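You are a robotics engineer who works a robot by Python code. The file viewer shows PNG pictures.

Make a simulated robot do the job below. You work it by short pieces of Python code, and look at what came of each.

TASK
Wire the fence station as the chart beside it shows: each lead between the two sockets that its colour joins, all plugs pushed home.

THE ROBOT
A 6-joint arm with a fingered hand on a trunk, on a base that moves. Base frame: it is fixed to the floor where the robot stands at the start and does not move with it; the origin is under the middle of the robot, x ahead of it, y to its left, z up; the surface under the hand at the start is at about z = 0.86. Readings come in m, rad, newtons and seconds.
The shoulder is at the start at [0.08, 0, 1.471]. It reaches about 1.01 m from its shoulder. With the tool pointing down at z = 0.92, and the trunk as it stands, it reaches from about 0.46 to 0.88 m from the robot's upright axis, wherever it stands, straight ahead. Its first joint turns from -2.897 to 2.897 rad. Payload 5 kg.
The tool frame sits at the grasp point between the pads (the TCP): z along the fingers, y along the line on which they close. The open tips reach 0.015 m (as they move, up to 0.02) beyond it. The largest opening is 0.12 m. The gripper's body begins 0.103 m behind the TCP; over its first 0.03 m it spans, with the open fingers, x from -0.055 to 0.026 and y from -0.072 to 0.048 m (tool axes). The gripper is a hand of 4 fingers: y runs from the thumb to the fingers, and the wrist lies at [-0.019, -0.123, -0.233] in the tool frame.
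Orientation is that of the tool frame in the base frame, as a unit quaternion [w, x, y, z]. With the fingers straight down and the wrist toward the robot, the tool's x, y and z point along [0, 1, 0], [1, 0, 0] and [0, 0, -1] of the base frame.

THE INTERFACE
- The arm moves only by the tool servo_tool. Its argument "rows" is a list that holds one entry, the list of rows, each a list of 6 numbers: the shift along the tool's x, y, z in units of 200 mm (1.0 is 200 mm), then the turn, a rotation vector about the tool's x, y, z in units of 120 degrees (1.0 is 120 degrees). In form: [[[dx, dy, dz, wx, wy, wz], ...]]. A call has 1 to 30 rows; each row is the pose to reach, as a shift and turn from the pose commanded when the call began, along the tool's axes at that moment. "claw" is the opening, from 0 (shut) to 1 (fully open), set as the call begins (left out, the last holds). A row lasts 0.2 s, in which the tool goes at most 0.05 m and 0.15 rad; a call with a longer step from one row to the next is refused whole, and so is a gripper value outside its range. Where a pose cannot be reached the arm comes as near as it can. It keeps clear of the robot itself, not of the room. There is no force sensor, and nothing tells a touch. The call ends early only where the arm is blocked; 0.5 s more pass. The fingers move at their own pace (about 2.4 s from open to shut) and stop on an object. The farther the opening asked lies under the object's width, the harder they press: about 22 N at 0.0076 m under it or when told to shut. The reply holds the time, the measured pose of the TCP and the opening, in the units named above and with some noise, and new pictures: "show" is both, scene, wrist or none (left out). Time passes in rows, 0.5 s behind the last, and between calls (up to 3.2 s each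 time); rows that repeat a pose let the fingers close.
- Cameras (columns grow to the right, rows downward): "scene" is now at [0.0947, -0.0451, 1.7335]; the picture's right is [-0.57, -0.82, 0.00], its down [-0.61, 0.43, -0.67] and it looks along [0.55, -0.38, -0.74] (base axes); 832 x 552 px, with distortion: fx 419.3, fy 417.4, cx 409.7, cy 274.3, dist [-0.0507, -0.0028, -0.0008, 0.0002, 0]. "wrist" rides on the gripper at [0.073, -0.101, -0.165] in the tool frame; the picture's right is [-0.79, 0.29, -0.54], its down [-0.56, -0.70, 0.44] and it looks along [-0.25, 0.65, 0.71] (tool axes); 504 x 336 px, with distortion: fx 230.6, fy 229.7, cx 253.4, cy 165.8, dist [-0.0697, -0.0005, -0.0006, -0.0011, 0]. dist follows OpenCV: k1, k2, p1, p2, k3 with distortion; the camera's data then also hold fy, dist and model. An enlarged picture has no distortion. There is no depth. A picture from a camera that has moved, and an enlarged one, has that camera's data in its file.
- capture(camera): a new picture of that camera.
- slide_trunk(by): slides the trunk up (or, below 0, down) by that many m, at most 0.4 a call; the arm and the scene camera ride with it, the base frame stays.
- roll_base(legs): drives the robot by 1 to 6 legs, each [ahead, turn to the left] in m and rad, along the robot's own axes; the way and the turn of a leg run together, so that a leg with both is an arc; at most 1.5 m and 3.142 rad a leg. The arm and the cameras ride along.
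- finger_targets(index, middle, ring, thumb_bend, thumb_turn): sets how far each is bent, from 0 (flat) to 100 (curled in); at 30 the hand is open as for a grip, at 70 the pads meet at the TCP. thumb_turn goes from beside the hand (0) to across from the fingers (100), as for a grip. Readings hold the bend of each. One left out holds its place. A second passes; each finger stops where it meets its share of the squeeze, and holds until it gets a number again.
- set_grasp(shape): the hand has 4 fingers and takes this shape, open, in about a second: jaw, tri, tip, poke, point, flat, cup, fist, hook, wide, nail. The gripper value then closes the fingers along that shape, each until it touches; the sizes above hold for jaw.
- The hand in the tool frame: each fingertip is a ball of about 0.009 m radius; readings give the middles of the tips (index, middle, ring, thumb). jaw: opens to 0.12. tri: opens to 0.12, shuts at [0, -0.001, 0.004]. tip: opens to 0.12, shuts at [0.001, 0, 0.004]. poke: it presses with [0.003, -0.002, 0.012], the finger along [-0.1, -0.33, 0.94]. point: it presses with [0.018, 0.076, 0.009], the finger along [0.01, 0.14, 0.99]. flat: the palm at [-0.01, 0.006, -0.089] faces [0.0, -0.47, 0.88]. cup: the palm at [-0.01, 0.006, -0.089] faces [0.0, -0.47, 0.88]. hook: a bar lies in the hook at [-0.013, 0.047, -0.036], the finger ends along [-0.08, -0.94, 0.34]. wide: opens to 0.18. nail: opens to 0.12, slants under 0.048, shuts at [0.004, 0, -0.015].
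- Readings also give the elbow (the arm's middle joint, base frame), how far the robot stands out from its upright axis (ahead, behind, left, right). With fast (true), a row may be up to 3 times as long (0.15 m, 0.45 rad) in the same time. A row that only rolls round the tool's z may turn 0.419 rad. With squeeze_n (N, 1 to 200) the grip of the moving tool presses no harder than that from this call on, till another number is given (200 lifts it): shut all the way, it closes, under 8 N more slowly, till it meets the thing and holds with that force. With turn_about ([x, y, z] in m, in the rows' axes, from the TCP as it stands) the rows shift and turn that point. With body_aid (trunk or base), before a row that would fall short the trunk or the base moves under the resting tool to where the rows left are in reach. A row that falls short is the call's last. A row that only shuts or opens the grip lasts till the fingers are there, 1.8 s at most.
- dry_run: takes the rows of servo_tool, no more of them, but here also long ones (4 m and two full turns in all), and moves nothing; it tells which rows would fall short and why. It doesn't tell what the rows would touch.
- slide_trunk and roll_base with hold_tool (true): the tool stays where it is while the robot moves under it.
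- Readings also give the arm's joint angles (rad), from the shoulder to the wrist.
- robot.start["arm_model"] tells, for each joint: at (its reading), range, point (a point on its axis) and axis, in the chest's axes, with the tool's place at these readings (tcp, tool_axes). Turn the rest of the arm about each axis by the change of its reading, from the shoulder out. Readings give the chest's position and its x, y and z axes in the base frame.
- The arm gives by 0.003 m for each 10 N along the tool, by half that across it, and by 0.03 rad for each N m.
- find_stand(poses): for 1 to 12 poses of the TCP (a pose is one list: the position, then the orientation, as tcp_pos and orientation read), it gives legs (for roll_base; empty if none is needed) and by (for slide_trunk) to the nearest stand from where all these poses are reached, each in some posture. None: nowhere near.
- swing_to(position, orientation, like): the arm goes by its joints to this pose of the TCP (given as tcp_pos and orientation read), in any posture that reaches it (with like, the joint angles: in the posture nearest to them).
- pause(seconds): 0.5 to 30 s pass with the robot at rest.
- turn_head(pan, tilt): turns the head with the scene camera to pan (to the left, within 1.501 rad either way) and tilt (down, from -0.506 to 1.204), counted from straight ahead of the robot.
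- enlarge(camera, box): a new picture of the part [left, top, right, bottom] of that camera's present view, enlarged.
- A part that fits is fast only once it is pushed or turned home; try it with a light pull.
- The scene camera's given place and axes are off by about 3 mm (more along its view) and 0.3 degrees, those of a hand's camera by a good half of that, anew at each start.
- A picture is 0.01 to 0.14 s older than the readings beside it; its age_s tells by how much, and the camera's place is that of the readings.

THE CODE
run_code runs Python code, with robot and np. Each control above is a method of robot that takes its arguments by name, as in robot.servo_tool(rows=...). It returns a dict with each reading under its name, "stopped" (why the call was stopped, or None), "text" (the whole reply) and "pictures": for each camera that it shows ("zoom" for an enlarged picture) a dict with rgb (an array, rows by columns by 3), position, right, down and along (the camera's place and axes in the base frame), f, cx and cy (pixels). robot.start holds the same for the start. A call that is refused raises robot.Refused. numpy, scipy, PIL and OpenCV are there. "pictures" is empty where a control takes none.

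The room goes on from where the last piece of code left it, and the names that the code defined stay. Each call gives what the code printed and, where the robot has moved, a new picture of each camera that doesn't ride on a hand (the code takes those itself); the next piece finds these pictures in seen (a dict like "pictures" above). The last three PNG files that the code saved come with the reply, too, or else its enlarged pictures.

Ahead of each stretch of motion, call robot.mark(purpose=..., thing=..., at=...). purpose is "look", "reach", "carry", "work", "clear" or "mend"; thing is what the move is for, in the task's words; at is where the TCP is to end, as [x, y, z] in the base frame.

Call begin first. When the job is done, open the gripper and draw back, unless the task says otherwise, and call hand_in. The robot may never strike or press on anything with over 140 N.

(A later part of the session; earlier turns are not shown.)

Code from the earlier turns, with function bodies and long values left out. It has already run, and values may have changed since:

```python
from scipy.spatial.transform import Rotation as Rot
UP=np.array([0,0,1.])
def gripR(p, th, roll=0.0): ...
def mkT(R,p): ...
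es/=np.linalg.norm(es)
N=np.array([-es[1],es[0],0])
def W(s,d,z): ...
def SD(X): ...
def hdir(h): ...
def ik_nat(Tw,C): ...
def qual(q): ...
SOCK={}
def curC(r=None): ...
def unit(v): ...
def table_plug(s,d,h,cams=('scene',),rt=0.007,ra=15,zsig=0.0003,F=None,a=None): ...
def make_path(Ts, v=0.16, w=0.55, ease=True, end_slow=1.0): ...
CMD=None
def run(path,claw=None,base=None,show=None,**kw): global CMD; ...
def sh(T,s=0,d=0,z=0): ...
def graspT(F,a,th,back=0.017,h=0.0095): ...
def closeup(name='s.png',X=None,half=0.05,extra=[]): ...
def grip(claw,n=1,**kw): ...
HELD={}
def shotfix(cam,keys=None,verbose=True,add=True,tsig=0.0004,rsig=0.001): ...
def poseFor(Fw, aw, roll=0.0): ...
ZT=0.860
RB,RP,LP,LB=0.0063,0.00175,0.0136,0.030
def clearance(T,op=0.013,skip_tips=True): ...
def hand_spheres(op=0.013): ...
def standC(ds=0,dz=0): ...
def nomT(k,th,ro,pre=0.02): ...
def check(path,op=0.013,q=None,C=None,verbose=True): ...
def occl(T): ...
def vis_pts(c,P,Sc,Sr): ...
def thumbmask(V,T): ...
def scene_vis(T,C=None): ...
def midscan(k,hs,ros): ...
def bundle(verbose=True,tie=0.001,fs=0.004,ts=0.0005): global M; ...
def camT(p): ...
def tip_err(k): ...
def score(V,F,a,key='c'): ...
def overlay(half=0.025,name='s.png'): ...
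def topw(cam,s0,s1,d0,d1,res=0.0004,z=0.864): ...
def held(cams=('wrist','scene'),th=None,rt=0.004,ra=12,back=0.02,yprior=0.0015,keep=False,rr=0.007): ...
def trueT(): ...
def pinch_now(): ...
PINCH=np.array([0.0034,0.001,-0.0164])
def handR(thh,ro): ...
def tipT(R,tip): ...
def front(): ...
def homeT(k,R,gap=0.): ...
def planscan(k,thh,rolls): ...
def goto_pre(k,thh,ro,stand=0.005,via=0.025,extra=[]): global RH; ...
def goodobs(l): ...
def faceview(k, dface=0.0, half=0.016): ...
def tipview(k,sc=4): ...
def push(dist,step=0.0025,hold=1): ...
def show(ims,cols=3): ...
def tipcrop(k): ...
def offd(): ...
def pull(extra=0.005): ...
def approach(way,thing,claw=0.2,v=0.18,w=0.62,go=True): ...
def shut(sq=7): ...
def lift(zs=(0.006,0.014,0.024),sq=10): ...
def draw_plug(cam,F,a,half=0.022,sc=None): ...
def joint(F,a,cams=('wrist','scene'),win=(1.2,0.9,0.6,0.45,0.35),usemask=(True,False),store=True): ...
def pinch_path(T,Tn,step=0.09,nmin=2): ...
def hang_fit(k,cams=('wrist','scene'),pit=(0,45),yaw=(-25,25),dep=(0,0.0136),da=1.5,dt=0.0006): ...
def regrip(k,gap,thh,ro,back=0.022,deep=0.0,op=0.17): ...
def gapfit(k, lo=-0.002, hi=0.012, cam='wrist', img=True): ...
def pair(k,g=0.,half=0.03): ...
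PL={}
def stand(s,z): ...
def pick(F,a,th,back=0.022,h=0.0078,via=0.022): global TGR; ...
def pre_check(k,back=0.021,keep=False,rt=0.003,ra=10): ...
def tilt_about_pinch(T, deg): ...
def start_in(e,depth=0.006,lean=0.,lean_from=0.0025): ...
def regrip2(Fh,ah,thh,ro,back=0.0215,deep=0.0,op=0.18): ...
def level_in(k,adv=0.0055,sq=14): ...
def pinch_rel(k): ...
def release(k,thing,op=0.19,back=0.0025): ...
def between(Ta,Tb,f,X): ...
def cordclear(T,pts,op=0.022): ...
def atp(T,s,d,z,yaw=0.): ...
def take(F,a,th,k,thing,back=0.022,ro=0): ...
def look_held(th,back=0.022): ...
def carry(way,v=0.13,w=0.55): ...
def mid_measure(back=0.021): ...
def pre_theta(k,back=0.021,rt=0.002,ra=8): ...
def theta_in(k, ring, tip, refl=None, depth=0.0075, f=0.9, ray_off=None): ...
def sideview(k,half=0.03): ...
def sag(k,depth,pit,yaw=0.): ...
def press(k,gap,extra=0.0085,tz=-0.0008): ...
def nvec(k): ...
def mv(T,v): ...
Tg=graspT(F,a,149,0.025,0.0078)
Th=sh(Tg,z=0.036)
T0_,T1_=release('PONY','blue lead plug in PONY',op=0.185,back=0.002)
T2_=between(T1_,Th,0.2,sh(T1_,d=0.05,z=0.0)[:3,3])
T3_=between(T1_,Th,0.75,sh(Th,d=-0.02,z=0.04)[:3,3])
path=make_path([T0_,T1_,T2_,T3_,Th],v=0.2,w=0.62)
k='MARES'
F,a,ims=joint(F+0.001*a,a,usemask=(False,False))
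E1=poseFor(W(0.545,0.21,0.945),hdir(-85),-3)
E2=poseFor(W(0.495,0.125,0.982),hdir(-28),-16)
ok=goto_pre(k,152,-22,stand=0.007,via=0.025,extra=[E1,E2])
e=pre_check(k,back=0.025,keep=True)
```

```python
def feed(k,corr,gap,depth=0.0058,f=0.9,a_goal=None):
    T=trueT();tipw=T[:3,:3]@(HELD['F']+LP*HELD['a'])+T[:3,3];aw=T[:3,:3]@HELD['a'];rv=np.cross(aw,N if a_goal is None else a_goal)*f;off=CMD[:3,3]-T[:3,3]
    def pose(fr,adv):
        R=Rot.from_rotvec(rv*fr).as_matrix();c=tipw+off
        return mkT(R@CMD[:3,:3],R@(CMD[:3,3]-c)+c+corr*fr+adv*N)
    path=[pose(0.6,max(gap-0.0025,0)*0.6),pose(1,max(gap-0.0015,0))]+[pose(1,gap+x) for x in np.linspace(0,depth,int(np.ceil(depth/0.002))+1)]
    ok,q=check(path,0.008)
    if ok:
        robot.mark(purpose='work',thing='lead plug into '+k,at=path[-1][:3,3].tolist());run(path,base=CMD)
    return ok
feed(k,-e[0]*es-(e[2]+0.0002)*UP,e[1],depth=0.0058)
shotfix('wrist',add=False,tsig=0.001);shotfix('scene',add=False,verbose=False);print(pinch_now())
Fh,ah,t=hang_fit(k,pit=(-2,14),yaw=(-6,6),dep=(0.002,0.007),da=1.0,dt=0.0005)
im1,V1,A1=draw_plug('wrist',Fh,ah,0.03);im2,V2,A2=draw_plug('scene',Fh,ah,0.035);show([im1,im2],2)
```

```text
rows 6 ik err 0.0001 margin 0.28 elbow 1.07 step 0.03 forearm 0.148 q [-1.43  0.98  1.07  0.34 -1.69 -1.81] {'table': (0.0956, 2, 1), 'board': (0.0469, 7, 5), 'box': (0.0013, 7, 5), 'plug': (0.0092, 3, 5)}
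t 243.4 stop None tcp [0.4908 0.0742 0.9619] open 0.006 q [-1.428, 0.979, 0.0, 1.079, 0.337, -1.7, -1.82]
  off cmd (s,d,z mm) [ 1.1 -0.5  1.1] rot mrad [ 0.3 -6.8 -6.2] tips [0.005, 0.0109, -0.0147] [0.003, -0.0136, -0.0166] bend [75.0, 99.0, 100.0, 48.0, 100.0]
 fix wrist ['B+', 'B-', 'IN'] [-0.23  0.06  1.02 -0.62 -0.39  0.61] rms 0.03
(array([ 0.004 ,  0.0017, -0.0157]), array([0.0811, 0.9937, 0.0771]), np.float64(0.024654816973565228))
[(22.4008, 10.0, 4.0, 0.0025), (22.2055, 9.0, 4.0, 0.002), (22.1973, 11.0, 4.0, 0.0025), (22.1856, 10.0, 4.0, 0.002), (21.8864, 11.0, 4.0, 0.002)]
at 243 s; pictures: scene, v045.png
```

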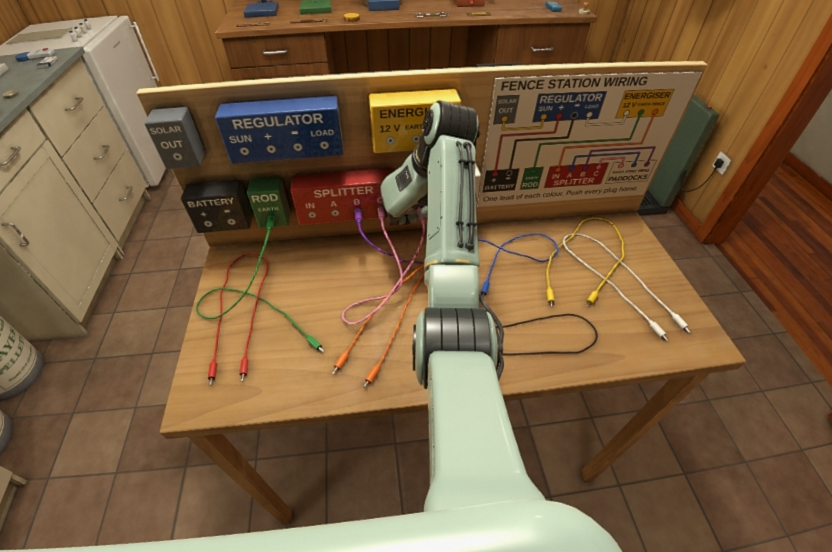

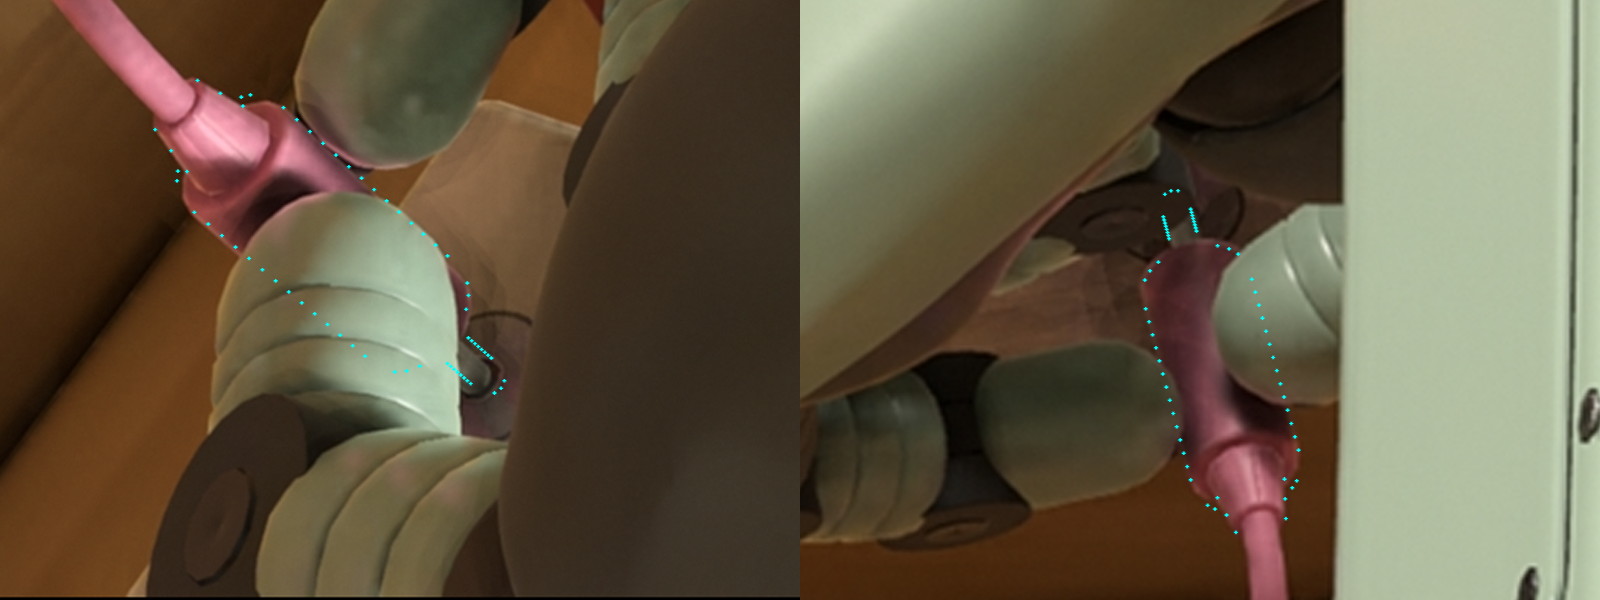

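```python
Fh,ah=sag(k,0.0031,10.5,3.5)
Tn=regrip2(Fh,ah,147,-22,back=0.0378,op=0.16)
shotfix('scene',add=False,verbose=False)
Fh,ah,t=hang_fit(k,pit=(4,15),yaw=(-4,8),dep=(0.002,0.005),da=1.0,dt=0.0005)
im1,V1,A1=draw_plug('wrist',Fh,ah,0.035);im2,V2,A2=draw_plug('scene',Fh,ah,0.035);show([im1,im2],2)
```

```text
rows 4 ik err 0.0000 margin 0.31 elbow 1.11 step 0.04 forearm 0.125 q [-1.4   0.87  1.23  0.39 -1.68 -1.91] {'table': (0.0817, 2, 3), 'board': (0.0508, 7, 0), 'box': (0.0064, 7, 0), 'plug': (0.0072, 11, 3)}
t 245.8 stop None tcp [0.4925 0.0871 0.9478] open 0.0202 q [-1.401, 0.867, 0.0, 1.241, 0.394, -1.686, -1.899]
  off cmd (s,d,z mm) [-3.5  1.5 -3. ] rot mrad [-7.2  8.1  4.9] tips [0.0032, 0.0188, -0.0154] [0.003, -0.0197, -0.0166] bend [72.0, 93.0, 95.0, 48.0, 100.0]
 pinch [ 2.2 47.5 -9.9] goal [ 2.9 47.4 -8.8]
[(20.6835, 11.0, 1.0, 0.003), (20.6089, 11.0, 1.0, 0.0035), (19.8387, 8.0, 2.0, 0.002), (19.3119, 13.0, 0.0, 0.0045), (19.1167, 9.0, 2.0, 0.002)]
at 246 s; pictures: scene, v046.png
```

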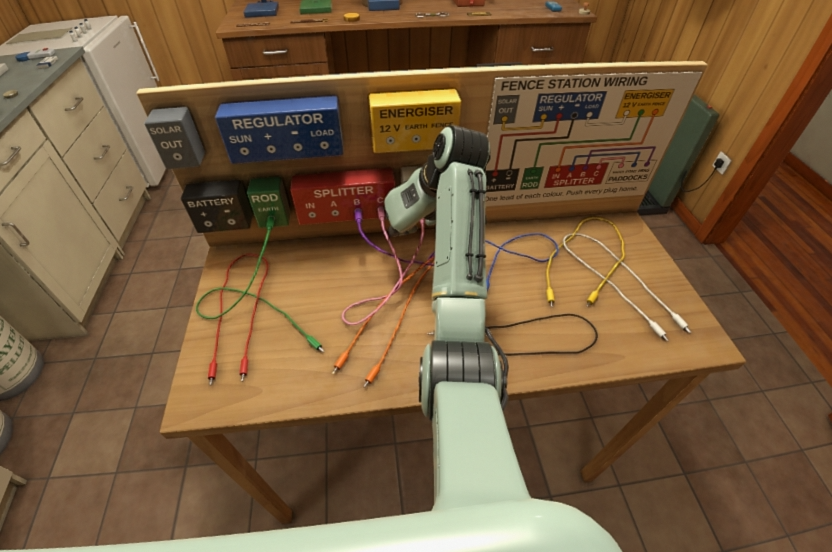

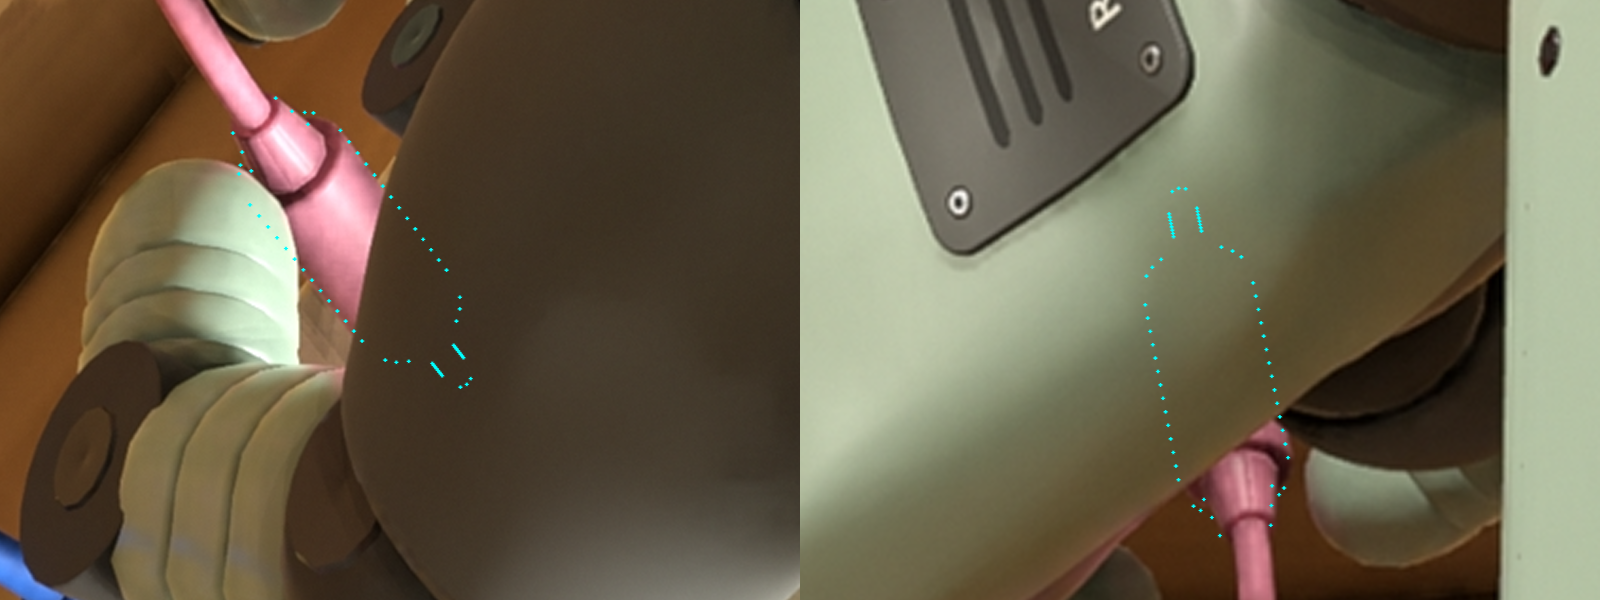

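```python
def shove(k,give=0.0062,zc=0.25,sc=0.0,first=None):
    # close on the sleeve, level, and push the plug home by its shoulder
    e=pinch_rel(k);Tb=CMD;D=e[1]-0.0368+give;cs,cz=-e[0],-e[2]-0.0008
    robot.mark(purpose='work',thing='lead plug into '+k,at=sh(Tb,d=-(e[1]-0.0368),s=cs,z=cz)[:3,3].tolist())
    path=[Tb,Tb,sh(Tb,d=-0.0004)];lv=np.hypot(cs,cz);x0=0.0004
    nl=int(np.ceil(lv/0.0035)) if lv>0.002 else 0
    for i in range(1,nl+1): x0=0.0004+0.0022*(i/nl)**2;path.append(sh(Tb,s=cs*i/nl,z=cz*i/nl,d=-x0))
    n=int(np.ceil((D-x0)/0.0026))
    for i in range(1,n+1):
        x=x0+(D-x0)*i/n;ld=min(give,0.5*(x-0.001),0.003+max(x-(D-give),0)*0.5);path.append(sh(Tb,s=cs+sc*ld,z=cz-zc*ld,d=-x))
    if first: path=path[:first]
    run(path,base=CMD,claw=0.0,squeeze_n=14);e2=pinch_rel(k);g=(SD(Tb[:3,3])-SD(CMD[:3,3]))[1]-(e-e2)[1]
    print(' pinch',np.round(e2*1e3,1),'give %.1f'%(g*1e3),'tips %.1f'%(pinch_now()[2]*1e3));return g
def homeview(k):
    shotfix('scene',add=False,verbose=False);im1,V1,A1=draw_plug('wrist',SOCK[k],N,0.035);im2,V2,A2=draw_plug('scene',SOCK[k],N,0.035);return [im1,im2]
GIVE=shove(k,zc=0.1)
show(homeview(k),2)
```

```text
t 249.7 stop None tcp [0.4924 0.0708 0.9571] open 0.0001 q [-1.408, 0.922, 0.0, 1.155, 0.391, -1.656, -1.904]
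  off cmd (s,d,z mm) [-1.4  2.  -2.3] rot mrad [-7.2  8.1  4.9] tips [0.0066, 0.0037, -0.0151] [0.0031, -0.0082, -0.0171] bend [76.0, 100.0, 100.0, 54.0, 100.0]
 pinch [-0.1 29.7 -1.5] give -0.9 tips 12.6
at 250 s; pictures: scene, v047.png
```

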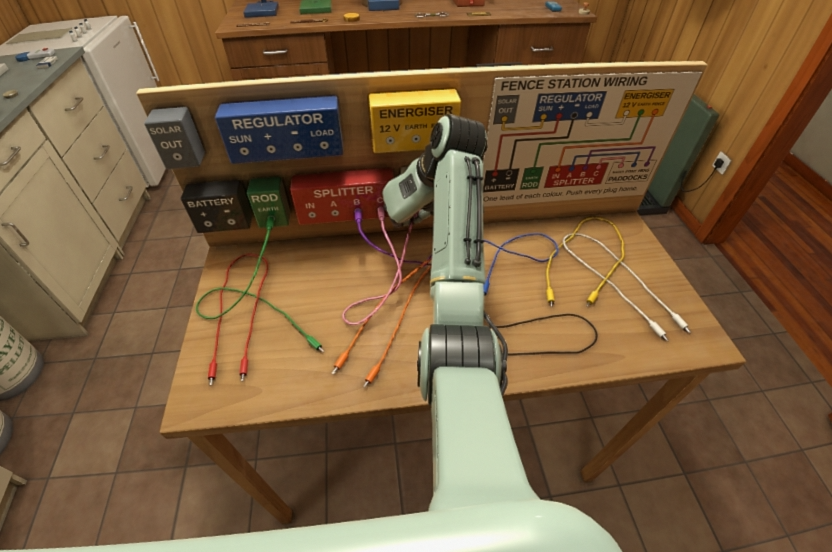

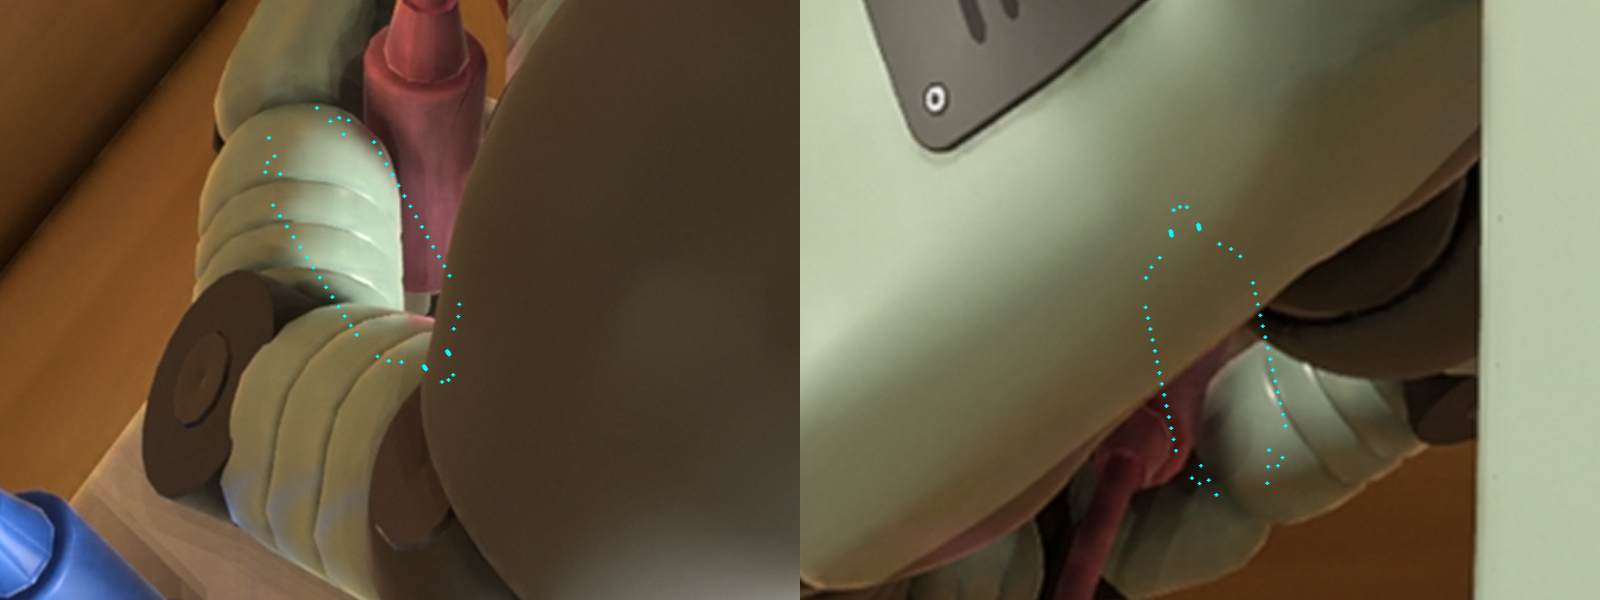

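```python
shotfix('wrist',add=False,tsig=0.001)
Fh,ah,t=hang_fit(k,cams=('wrist',),pit=(-25,10),yaw=(-36,-6),dep=(-0.002,0.004),da=1.5,dt=0.001)
im1,V1,A1=draw_plug('wrist',Fh,ah,0.04);im2,V2,A2=draw_plug('scene',Fh,ah,0.035);show([im1,im2],2)
closeup('s.png',SOCK[k]-0.03*N,0.045)
```

```text
fix wrist ['B+', 'B-', 'IN'] [-0.07  0.32  0.47 -0.03  0.51 -0.05] rms 0.01
[(17.5192, -8.5, -24.0, 0.004), (16.686, -10.0, -22.5, 0.004), (15.5927, -10.0, -22.5, 0.003), (15.0817, -13.0, -18.0, 0.002), (14.1455, -11.5, -21.0, 0.003)]
at 250 s; pictures: v048.png, s.png
```

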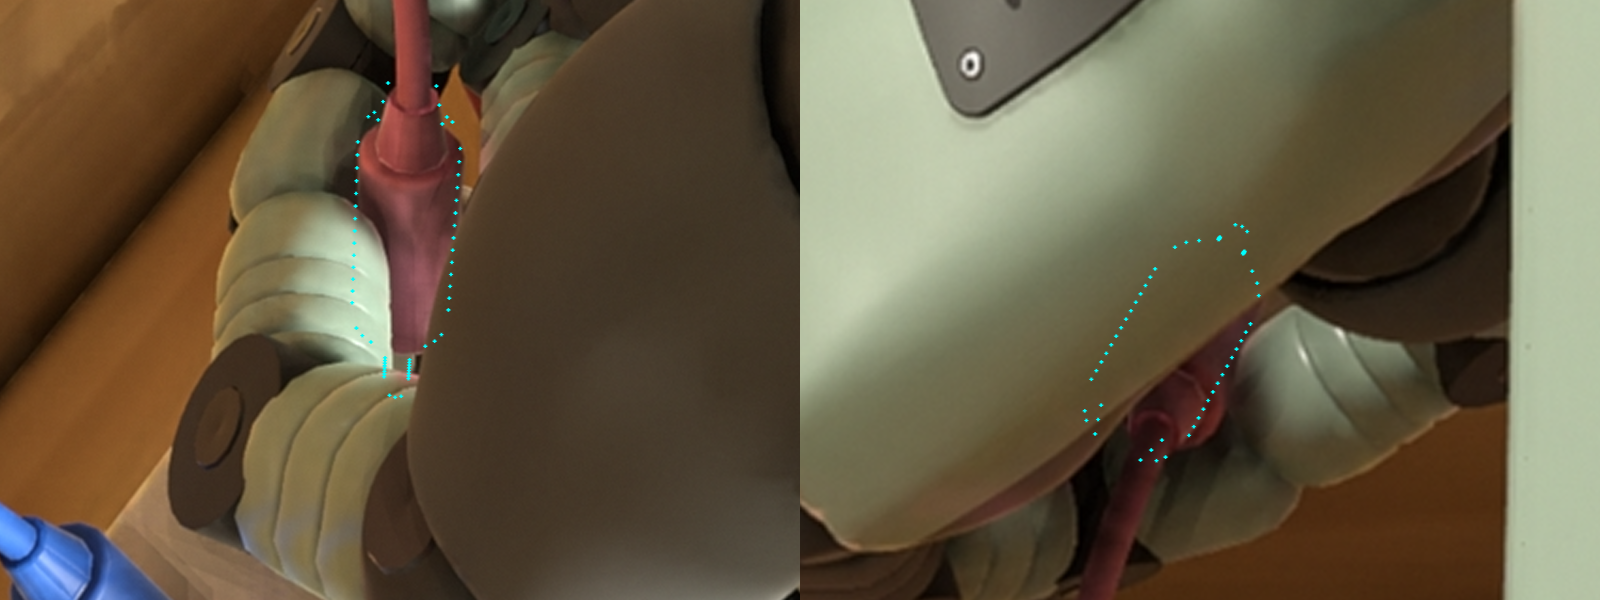

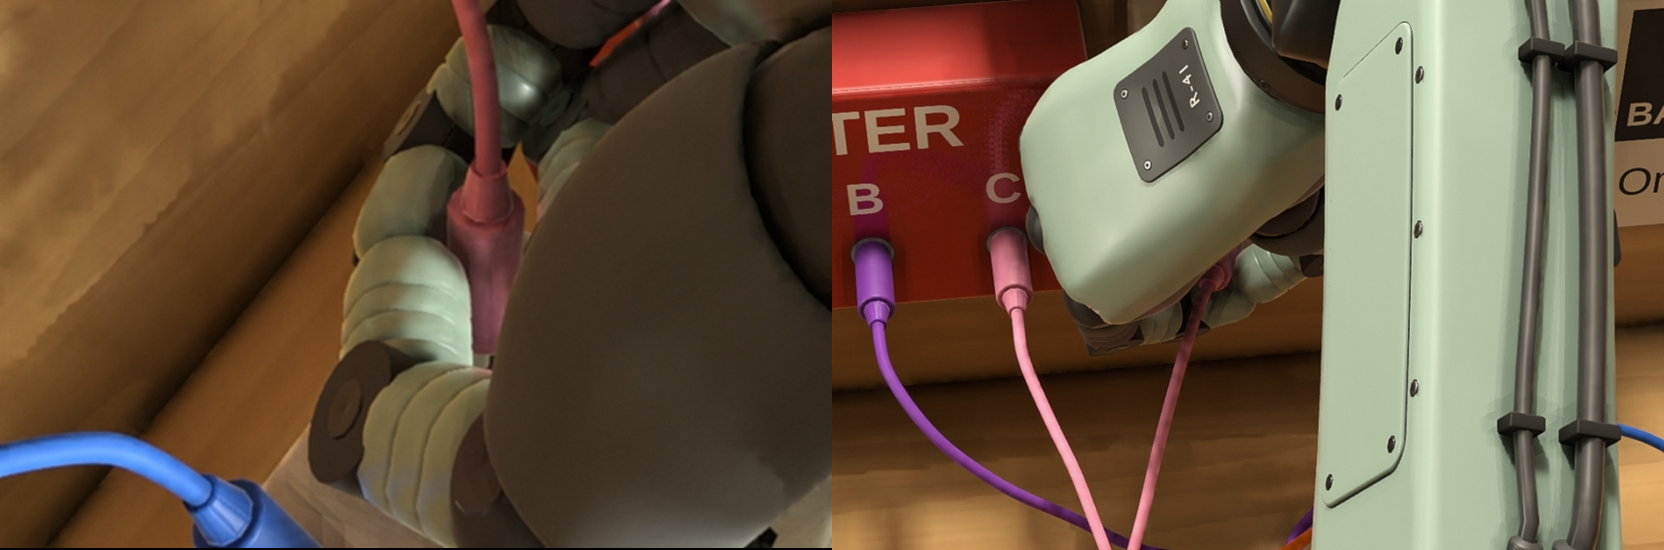

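```python
def about_axis(T,X,ax,deg):
    R=Rot.from_rotvec(unit(ax)*np.radians(deg)).as_matrix();return mkT(R@T[:3,:3],R@(T[:3,3]-X)+X)
Tb=CMD;X=Tb[:3,:3]@PINCH+Tb[:3,3]
Tt=about_axis(Tb,X,N,3);sg=1 if (Tt[:3,:3]@[0,-1,0])[2]>(Tb[:3,:3]@[0,-1,0])[2] else -1
path=[sh(about_axis(Tb,X,N,sg*3*f),s=0.0088*f,z=-0.008*f**1.5,d=-0.0012*f) for f in np.linspace(0,1,8)[1:]]
ok,q=check(path,0.0)
robot.mark(purpose='mend',thing='pink lead plug in MARES',at=path[-1][:3,3].tolist())
r=run(path,base=CMD)
shotfix('wrist',add=False,tsig=0.001);shotfix('scene',add=False,verbose=False)
Fh,ah,t=hang_fit(k,cams=('wrist',),pit=(-9,9),yaw=(-15,5),dep=(0.0,0.004),da=1.5,dt=0.001)
im1,V1,A1=draw_plug('wrist',Fh,ah,0.04);im2,V2,A2=draw_plug('scene',Fh,ah,0.035);show([im1,im2],2)
```

```text
rows 7 ik err 0.0000 margin 0.36 elbow 1.14 step 0.01 forearm 0.139 q [-1.41  0.92  1.14  0.34 -1.63 -1.94] {'table': (0.0849, 2, 6), 'board': (0.0477, 7, 6), 'box': (0.0026, 7, 6), 'plug': (-0.001, 11, 6)}
t 251.6 stop None tcp [0.4979 0.07   0.9489] open 0.0001 q [-1.417, 0.908, 0.0, 1.159, 0.34, -1.639, -1.932]
  off cmd (s,d,z mm) [-5.3  2.4 -2.8] rot mrad [-4.1  1.6  5. ] tips [0.006, 0.0051, -0.0146] [0.0009, -0.0074, -0.0166] bend [76.0, 99.0, 100.0, 55.0, 100.0]
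 fix wrist ['B+', 'B-', 'IN'] [ 0.12  0.11  0.32 -0.28 -0.72  0.12] rms 0.03
[(15.3255, 3.0, -13.5, 0.004), (13.9319, -9.0, -7.5, 0.004), (13.8633, 4.5, -15.0, 0.004), (13.828, 1.5, -12.0, 0.003), (13.7052, 3.0, -13.5, 0.003)]
at 252 s; pictures: scene, v049.png
```

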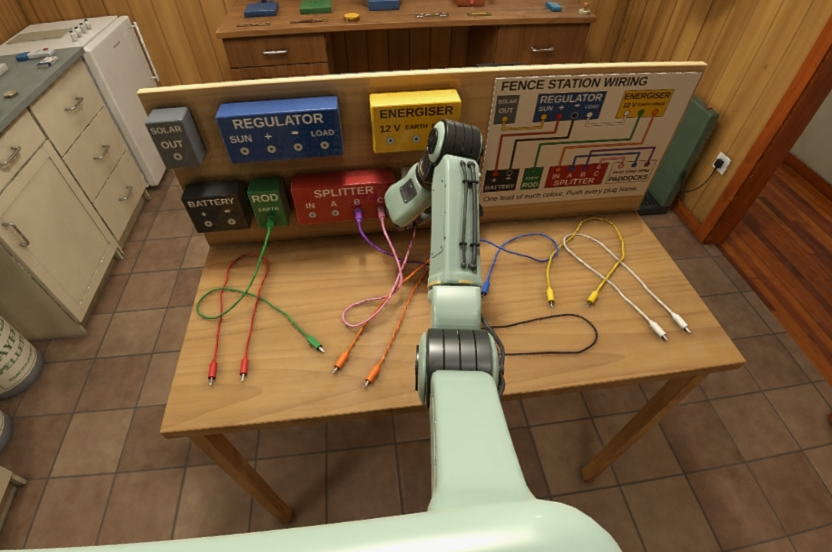

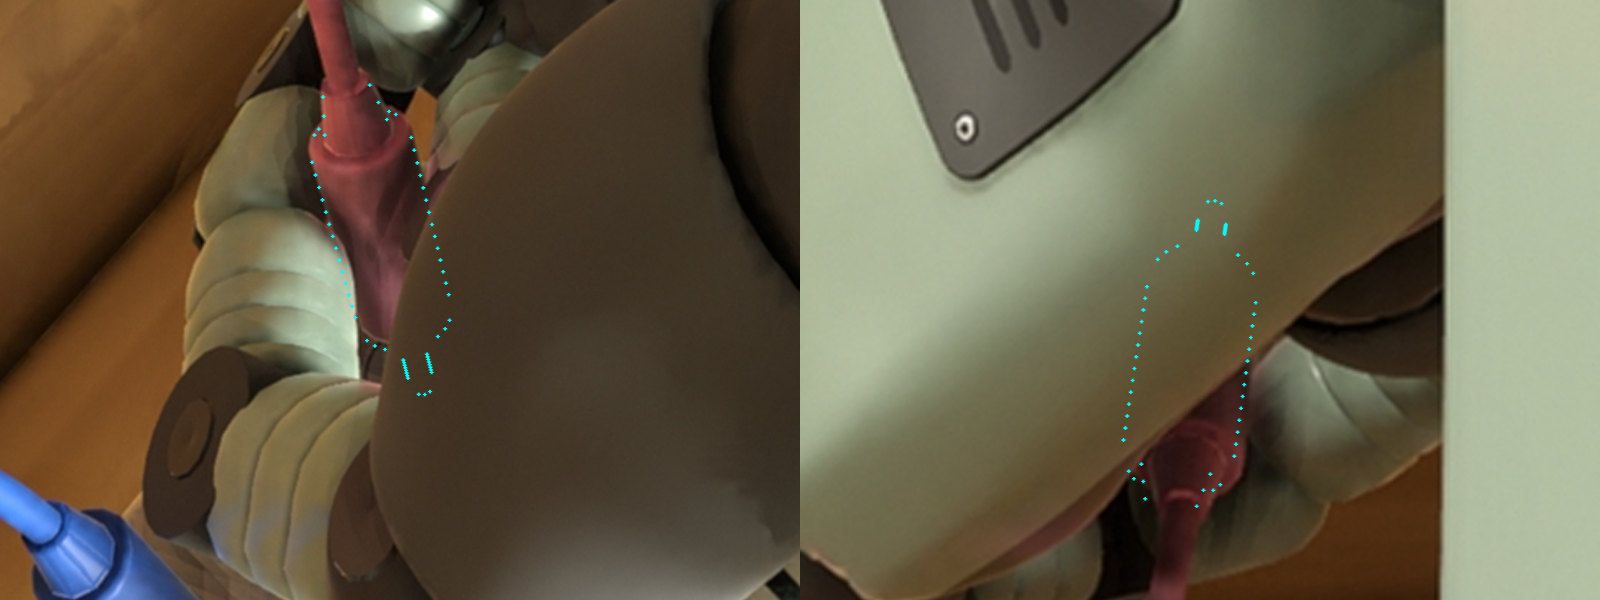

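```python
Tb=CMD
path=[sh(Tb,s=s*1e-3,z=z*1e-3,d=d*1e-3) for s,z,d in((-0.5,-1.5,-0.3),(-1.5,-3.5,-0.6),(-3.5,-5.5,-0.8),(-6,-7.5,-0.8))]
ok,q=check(path,0.0)
r=run(path,base=CMD)
shotfix('wrist',add=False,tsig=0.001);shotfix('scene',add=False,verbose=False);print(pinch_rel(k)*1e3)
Fh,ah,t=hang_fit(k,pit=(0,15),yaw=(-16,2),dep=(0.001,0.004),da=1.0,dt=0.001)
im1,V1,A1=draw_plug('wrist',Fh,ah,0.04);im2,V2,A2=draw_plug('scene',Fh,ah,0.035);show([im1,im2],2)
```

```text
rows 4 ik err 0.0001 margin 0.38 elbow 1.13 step 0.02 forearm 0.136 q [-1.42  0.91  1.13  0.33 -1.62 -1.94] {'table': (0.0774, 2, 3), 'board': (0.0469, 7, 2), 'box': (0.0026, 7, 0), 'plug': (-0.0032, 11, 2)}
t 252.9 stop None tcp [0.4946 0.0675 0.9421] open 0.0001 q [-1.426, 0.902, 0.0, 1.148, 0.333, -1.621, -1.927]
  off cmd (s,d,z mm) [-2.5  0.8 -2.1] rot mrad [-3.6  2.   6.9] tips [0.0055, 0.0038, -0.015] [0.0009, -0.0074, -0.0166] bend [76.0, 98.0, 100.0, 55.0, 100.0]
 fix wrist ['B+', 'B-', 'IN'] [-0.42 -0.76 -0.26 -0.69  0.39  1.02] rms 0.02
[  1.5439  27.1286 -17.0689]
[(15.9128, 12.0, -16.0, 0.002), (15.43, 9.0, -14.0, 0.001), (15.3551, 11.0, -16.0, 0.001), (15.3068, 10.0, -15.0, 0.001), (15.0995, 12.0, -16.0, 0.001)]
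at 253 s; pictures: scene, v050.png
```

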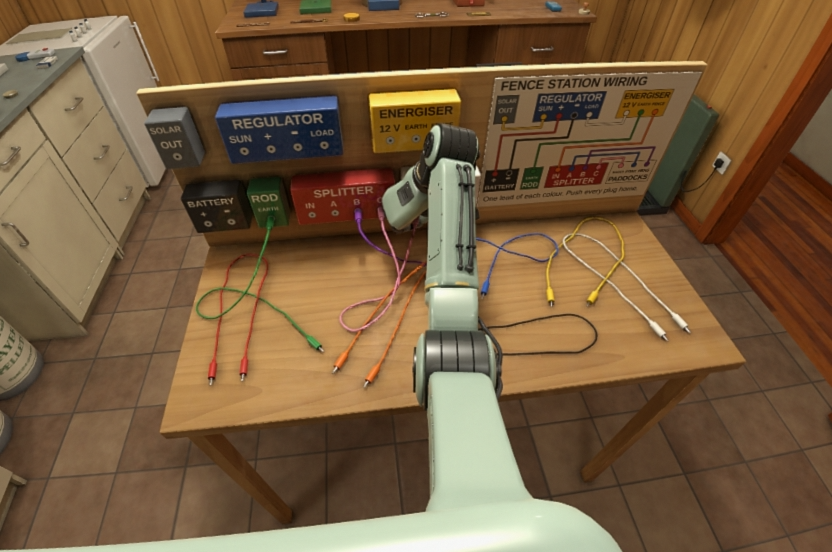

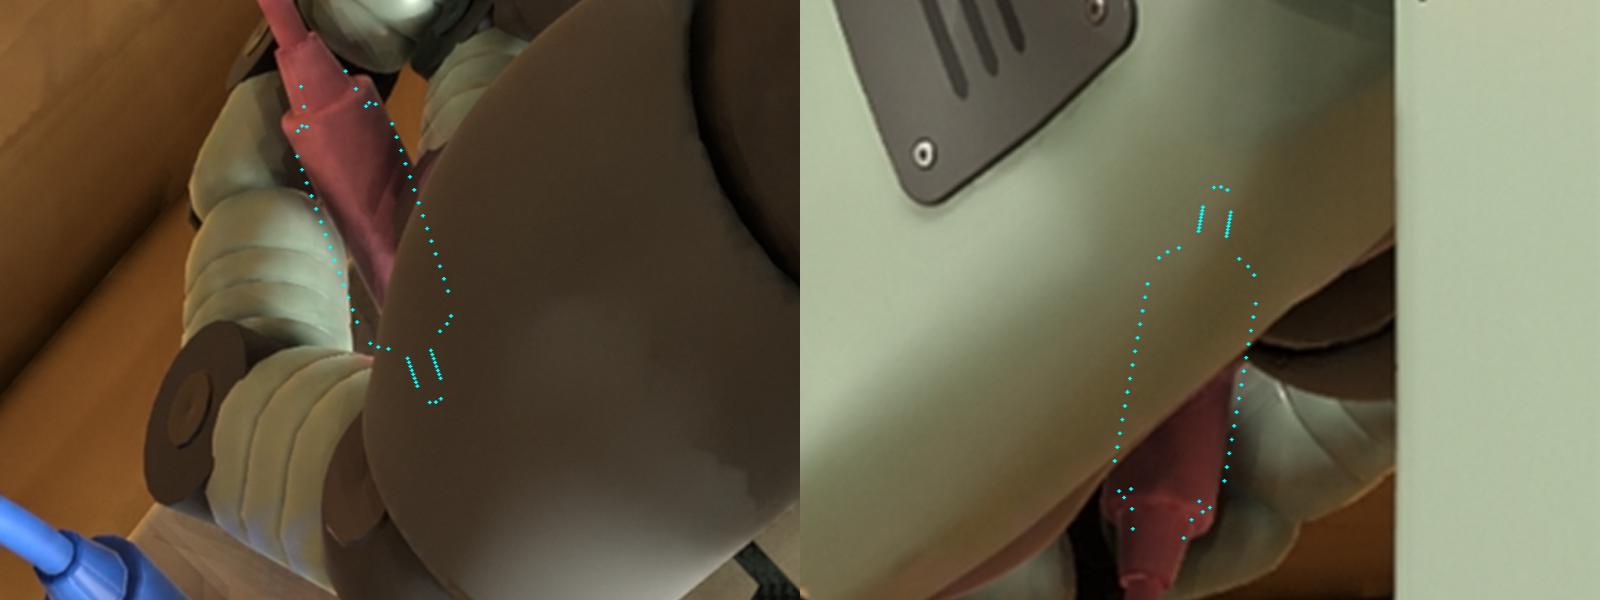

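```python
def pinchT(R,s,d,z): return mkT(R,W(s,d,z)-R@PINCH)
T=trueT();c=SD(T[:3,:3]@PINCH+T[:3,3]);print(c)
way=[T,pinchT(gripR(N,151,-20),c[0],c[1]+0.018,c[2]+0.004),pinchT(gripR(hdir(-8),163,-8),0.497,0.145,0.955),pinchT(gripR(hdir(-35),168,0),0.52,0.21,0.925),pinchT(gripR(hdir(-62),168,0),0.535,0.24,0.89),pinchT(gripR(hdir(-70),168,0),0.538,0.243,ZT+0.013)]
path=make_path(way,v=0.1,w=0.45);ok,q=check(path,0.0)
if ok:
    robot.mark(purpose='mend',thing='pink lead plug, back onto the table',at=way[-1][:3,3].tolist())
    r=run(path,base=T)
    closeup('s.png',None,0.06)
```

```text
[0.4893 0.0771 0.9532]
rows 21 ik err 0.0001 margin 0.17 elbow 1.13 step 0.09 forearm 0.085 q [-1.29  0.39  1.81  0.23 -1.57 -0.63] {'table': (0.008, 2, 20), 'board': (0.048, 7, 0), 'box': (0.0036, 7, 0), 'plug': (-0.0012, 11, 0)}
t 257.6 stop None tcp [0.5444 0.2442 0.8581] open 0.0001 q [-1.288, 0.387, 0.0, 1.826, 0.218, -1.578, -0.635]
  off cmd (s,d,z mm) [-0.2  2.6  0.4] rot mrad [ 8.1 -5.8 -2.7] tips [0.0058, 0.0048, -0.015] [0.0009, -0.0074, -0.0166] bend [76.0, 98.0, 100.0, 55.0, 100.0]
at 258 s; pictures: scene, s.png
```

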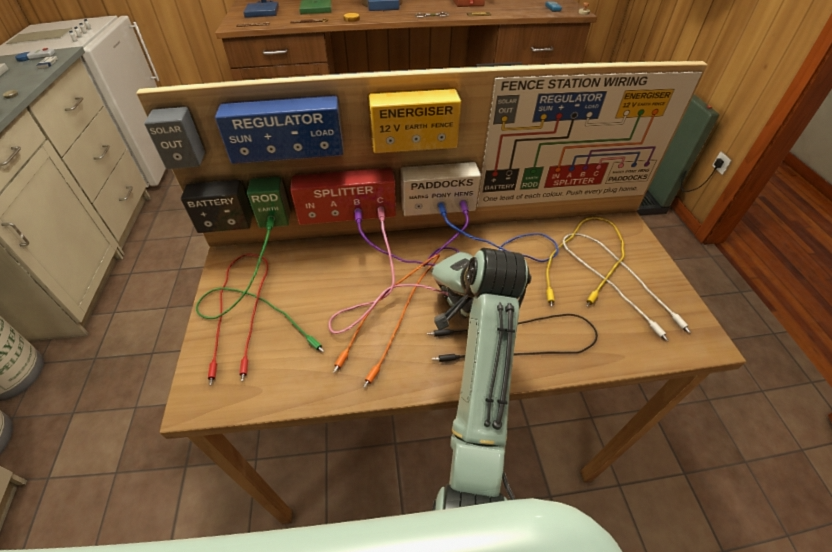

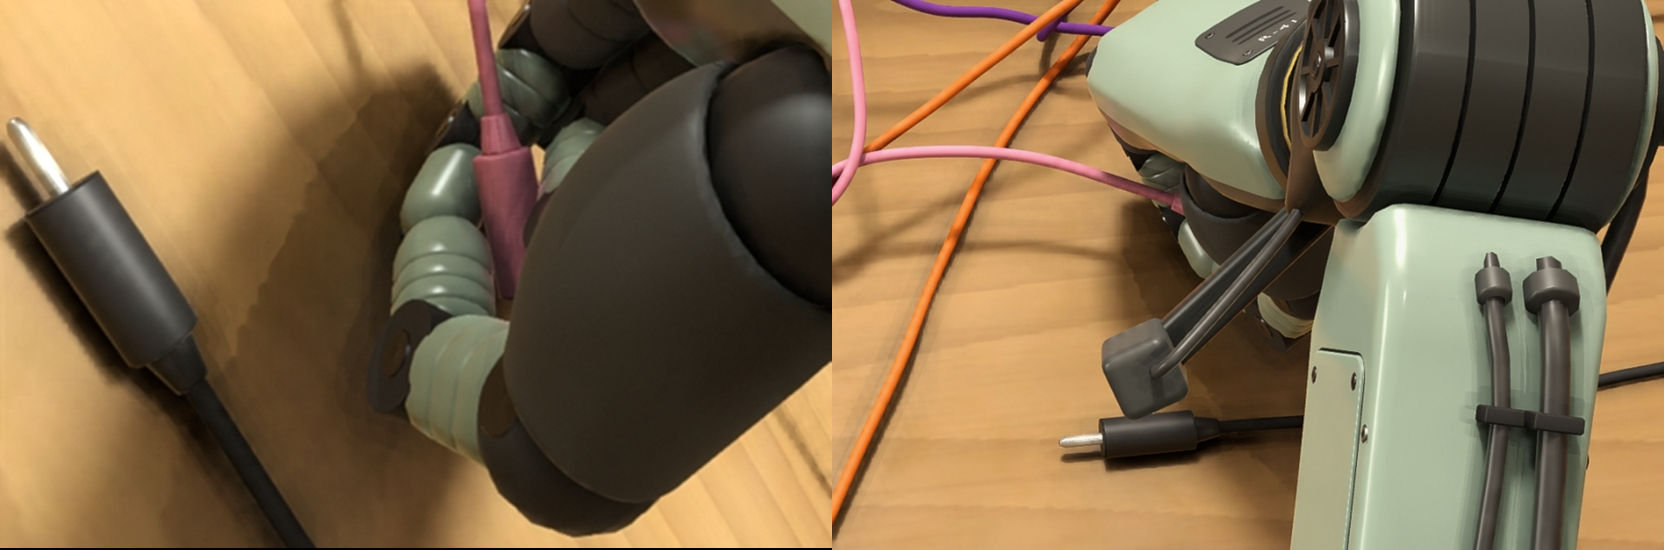

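```python
r=grip(0.27,n=4,squeeze_n=7)
closeup('s.png',None,0.06)
```

```text
t 259.7 stop None tcp [0.5444 0.244  0.8579] open 0.0321 q [-1.288, 0.387, 0.0, 1.826, 0.22, -1.578, -0.635]
  tips [0.0034, 0.025, -0.0154] [0.0029, -0.0268, -0.0161] bend [71.0, 93.0, 95.0, 48.0, 100.0]
at 260 s; pictures: scene, s.png
```

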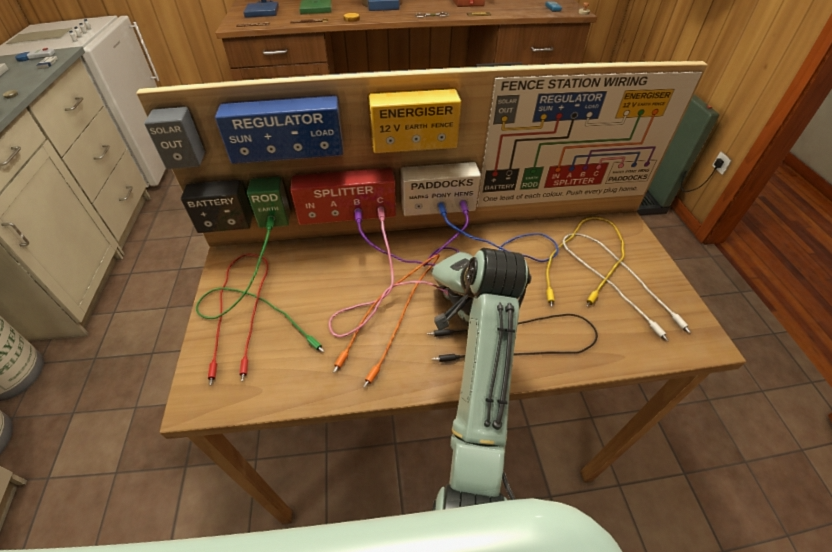

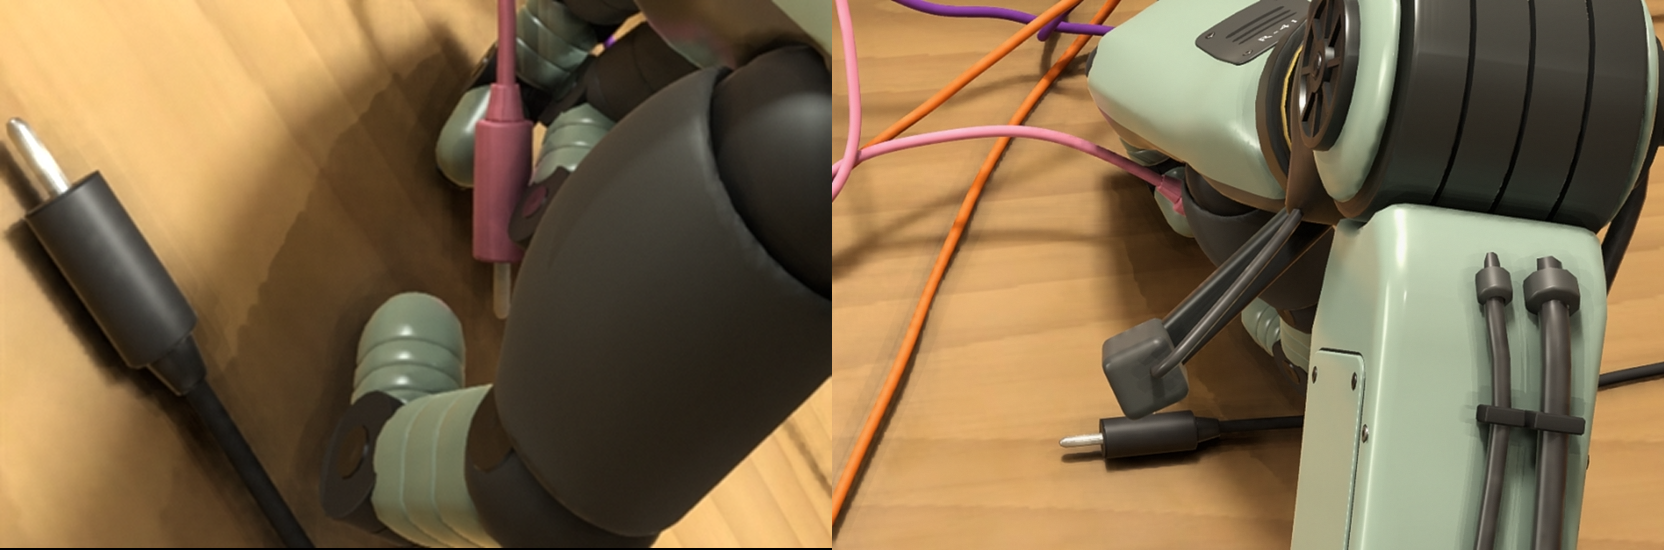

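```python
Tb=CMD
r=run([sh(Tb,z=z) for z in(0.008,0.016,0.022,0.024,0.024)],base=CMD,claw=0.58)
closeup('s.png',W(.54,.24,ZT+.01),0.06)
```

```text
t 261.1 stop None tcp [0.5435 0.2438 0.8818] open 0.0702 q [-1.288, 0.419, 0.0, 1.857, 0.22, -1.639, -0.621]
  off cmd (s,d,z mm) [-1.2  2.2  0.1] rot mrad [ 7.8 -5.8 -5.5] tips [-0.0002, 0.0434, 0.0031] [-0.0001, -0.0449, 0.0016] bend [48.0, 93.0, 95.0, 48.0, 100.0]
at 261 s; pictures: scene, s.png
```

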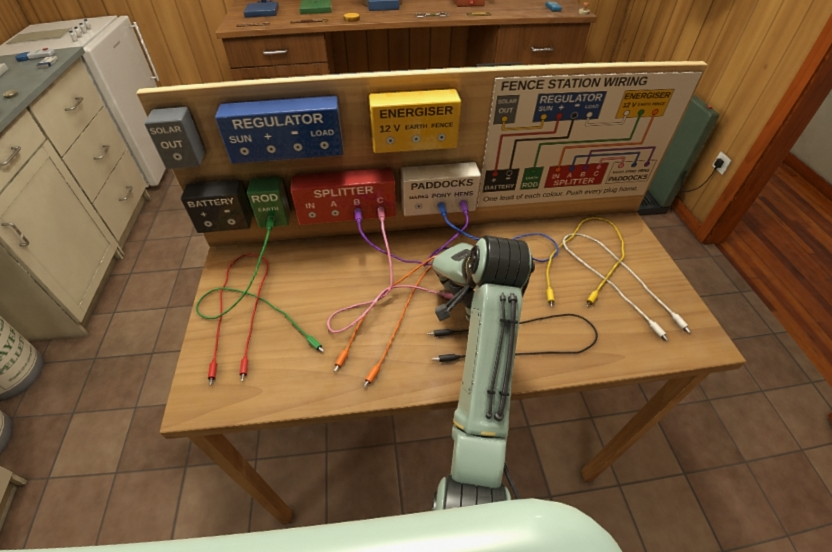

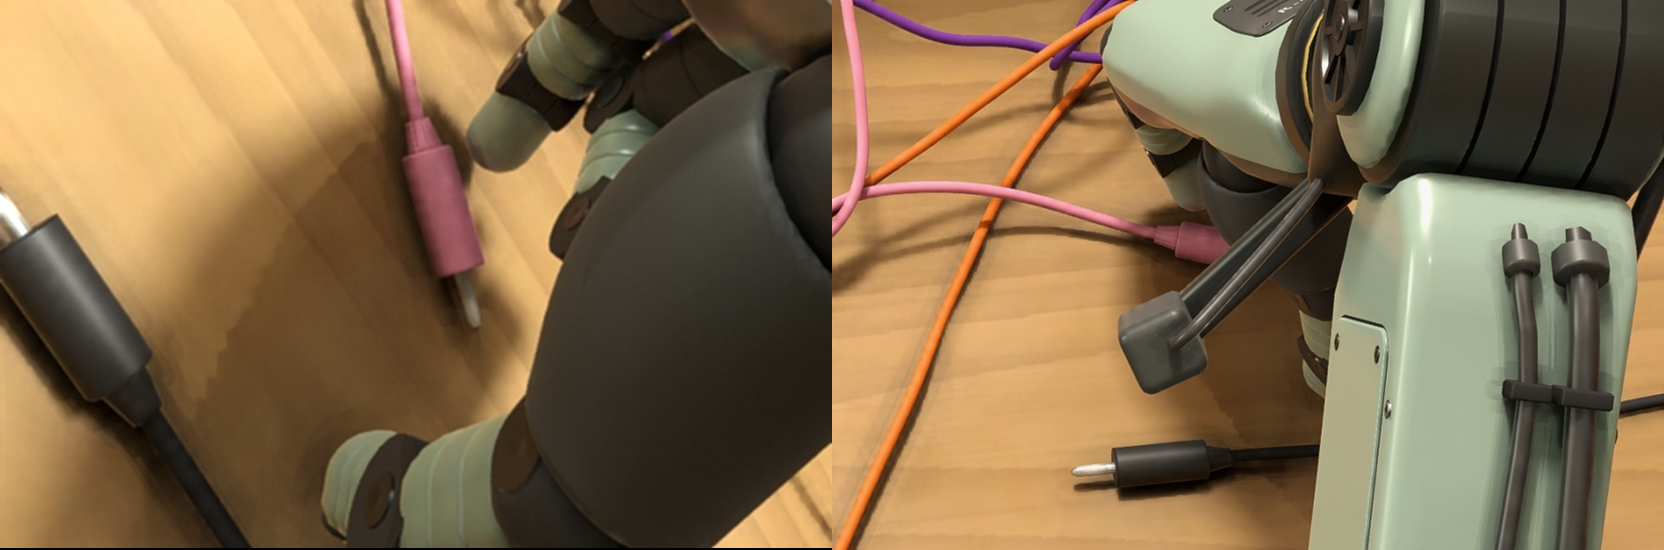

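```python
F,a,ims=table_plug(.53,.228,-112,cams=('wrist',),rt=0.014,ra=20);PL['P1']=(F,a)
Tg=graspT(F,a,150,0.0235,0.0078);print(qual(ik_nat(Tg,curC())),clearance(Tg,0.022))
show(ims,1)
```

```text
plug mid [0.535  0.2207 0.8666] head -112.4 pitch 0.1 score 22.5 ['28:0.01 16:0.06 6:0.28 6:-0.06 2:-0.01 3:0.21']
0.433371807050579 {'table': (0.002, 2), 'board': (0.145, 3), 'box': (0.1079, 4), 'plug': (0.0788, 14)}
at 261 s; pictures: v051.png
```

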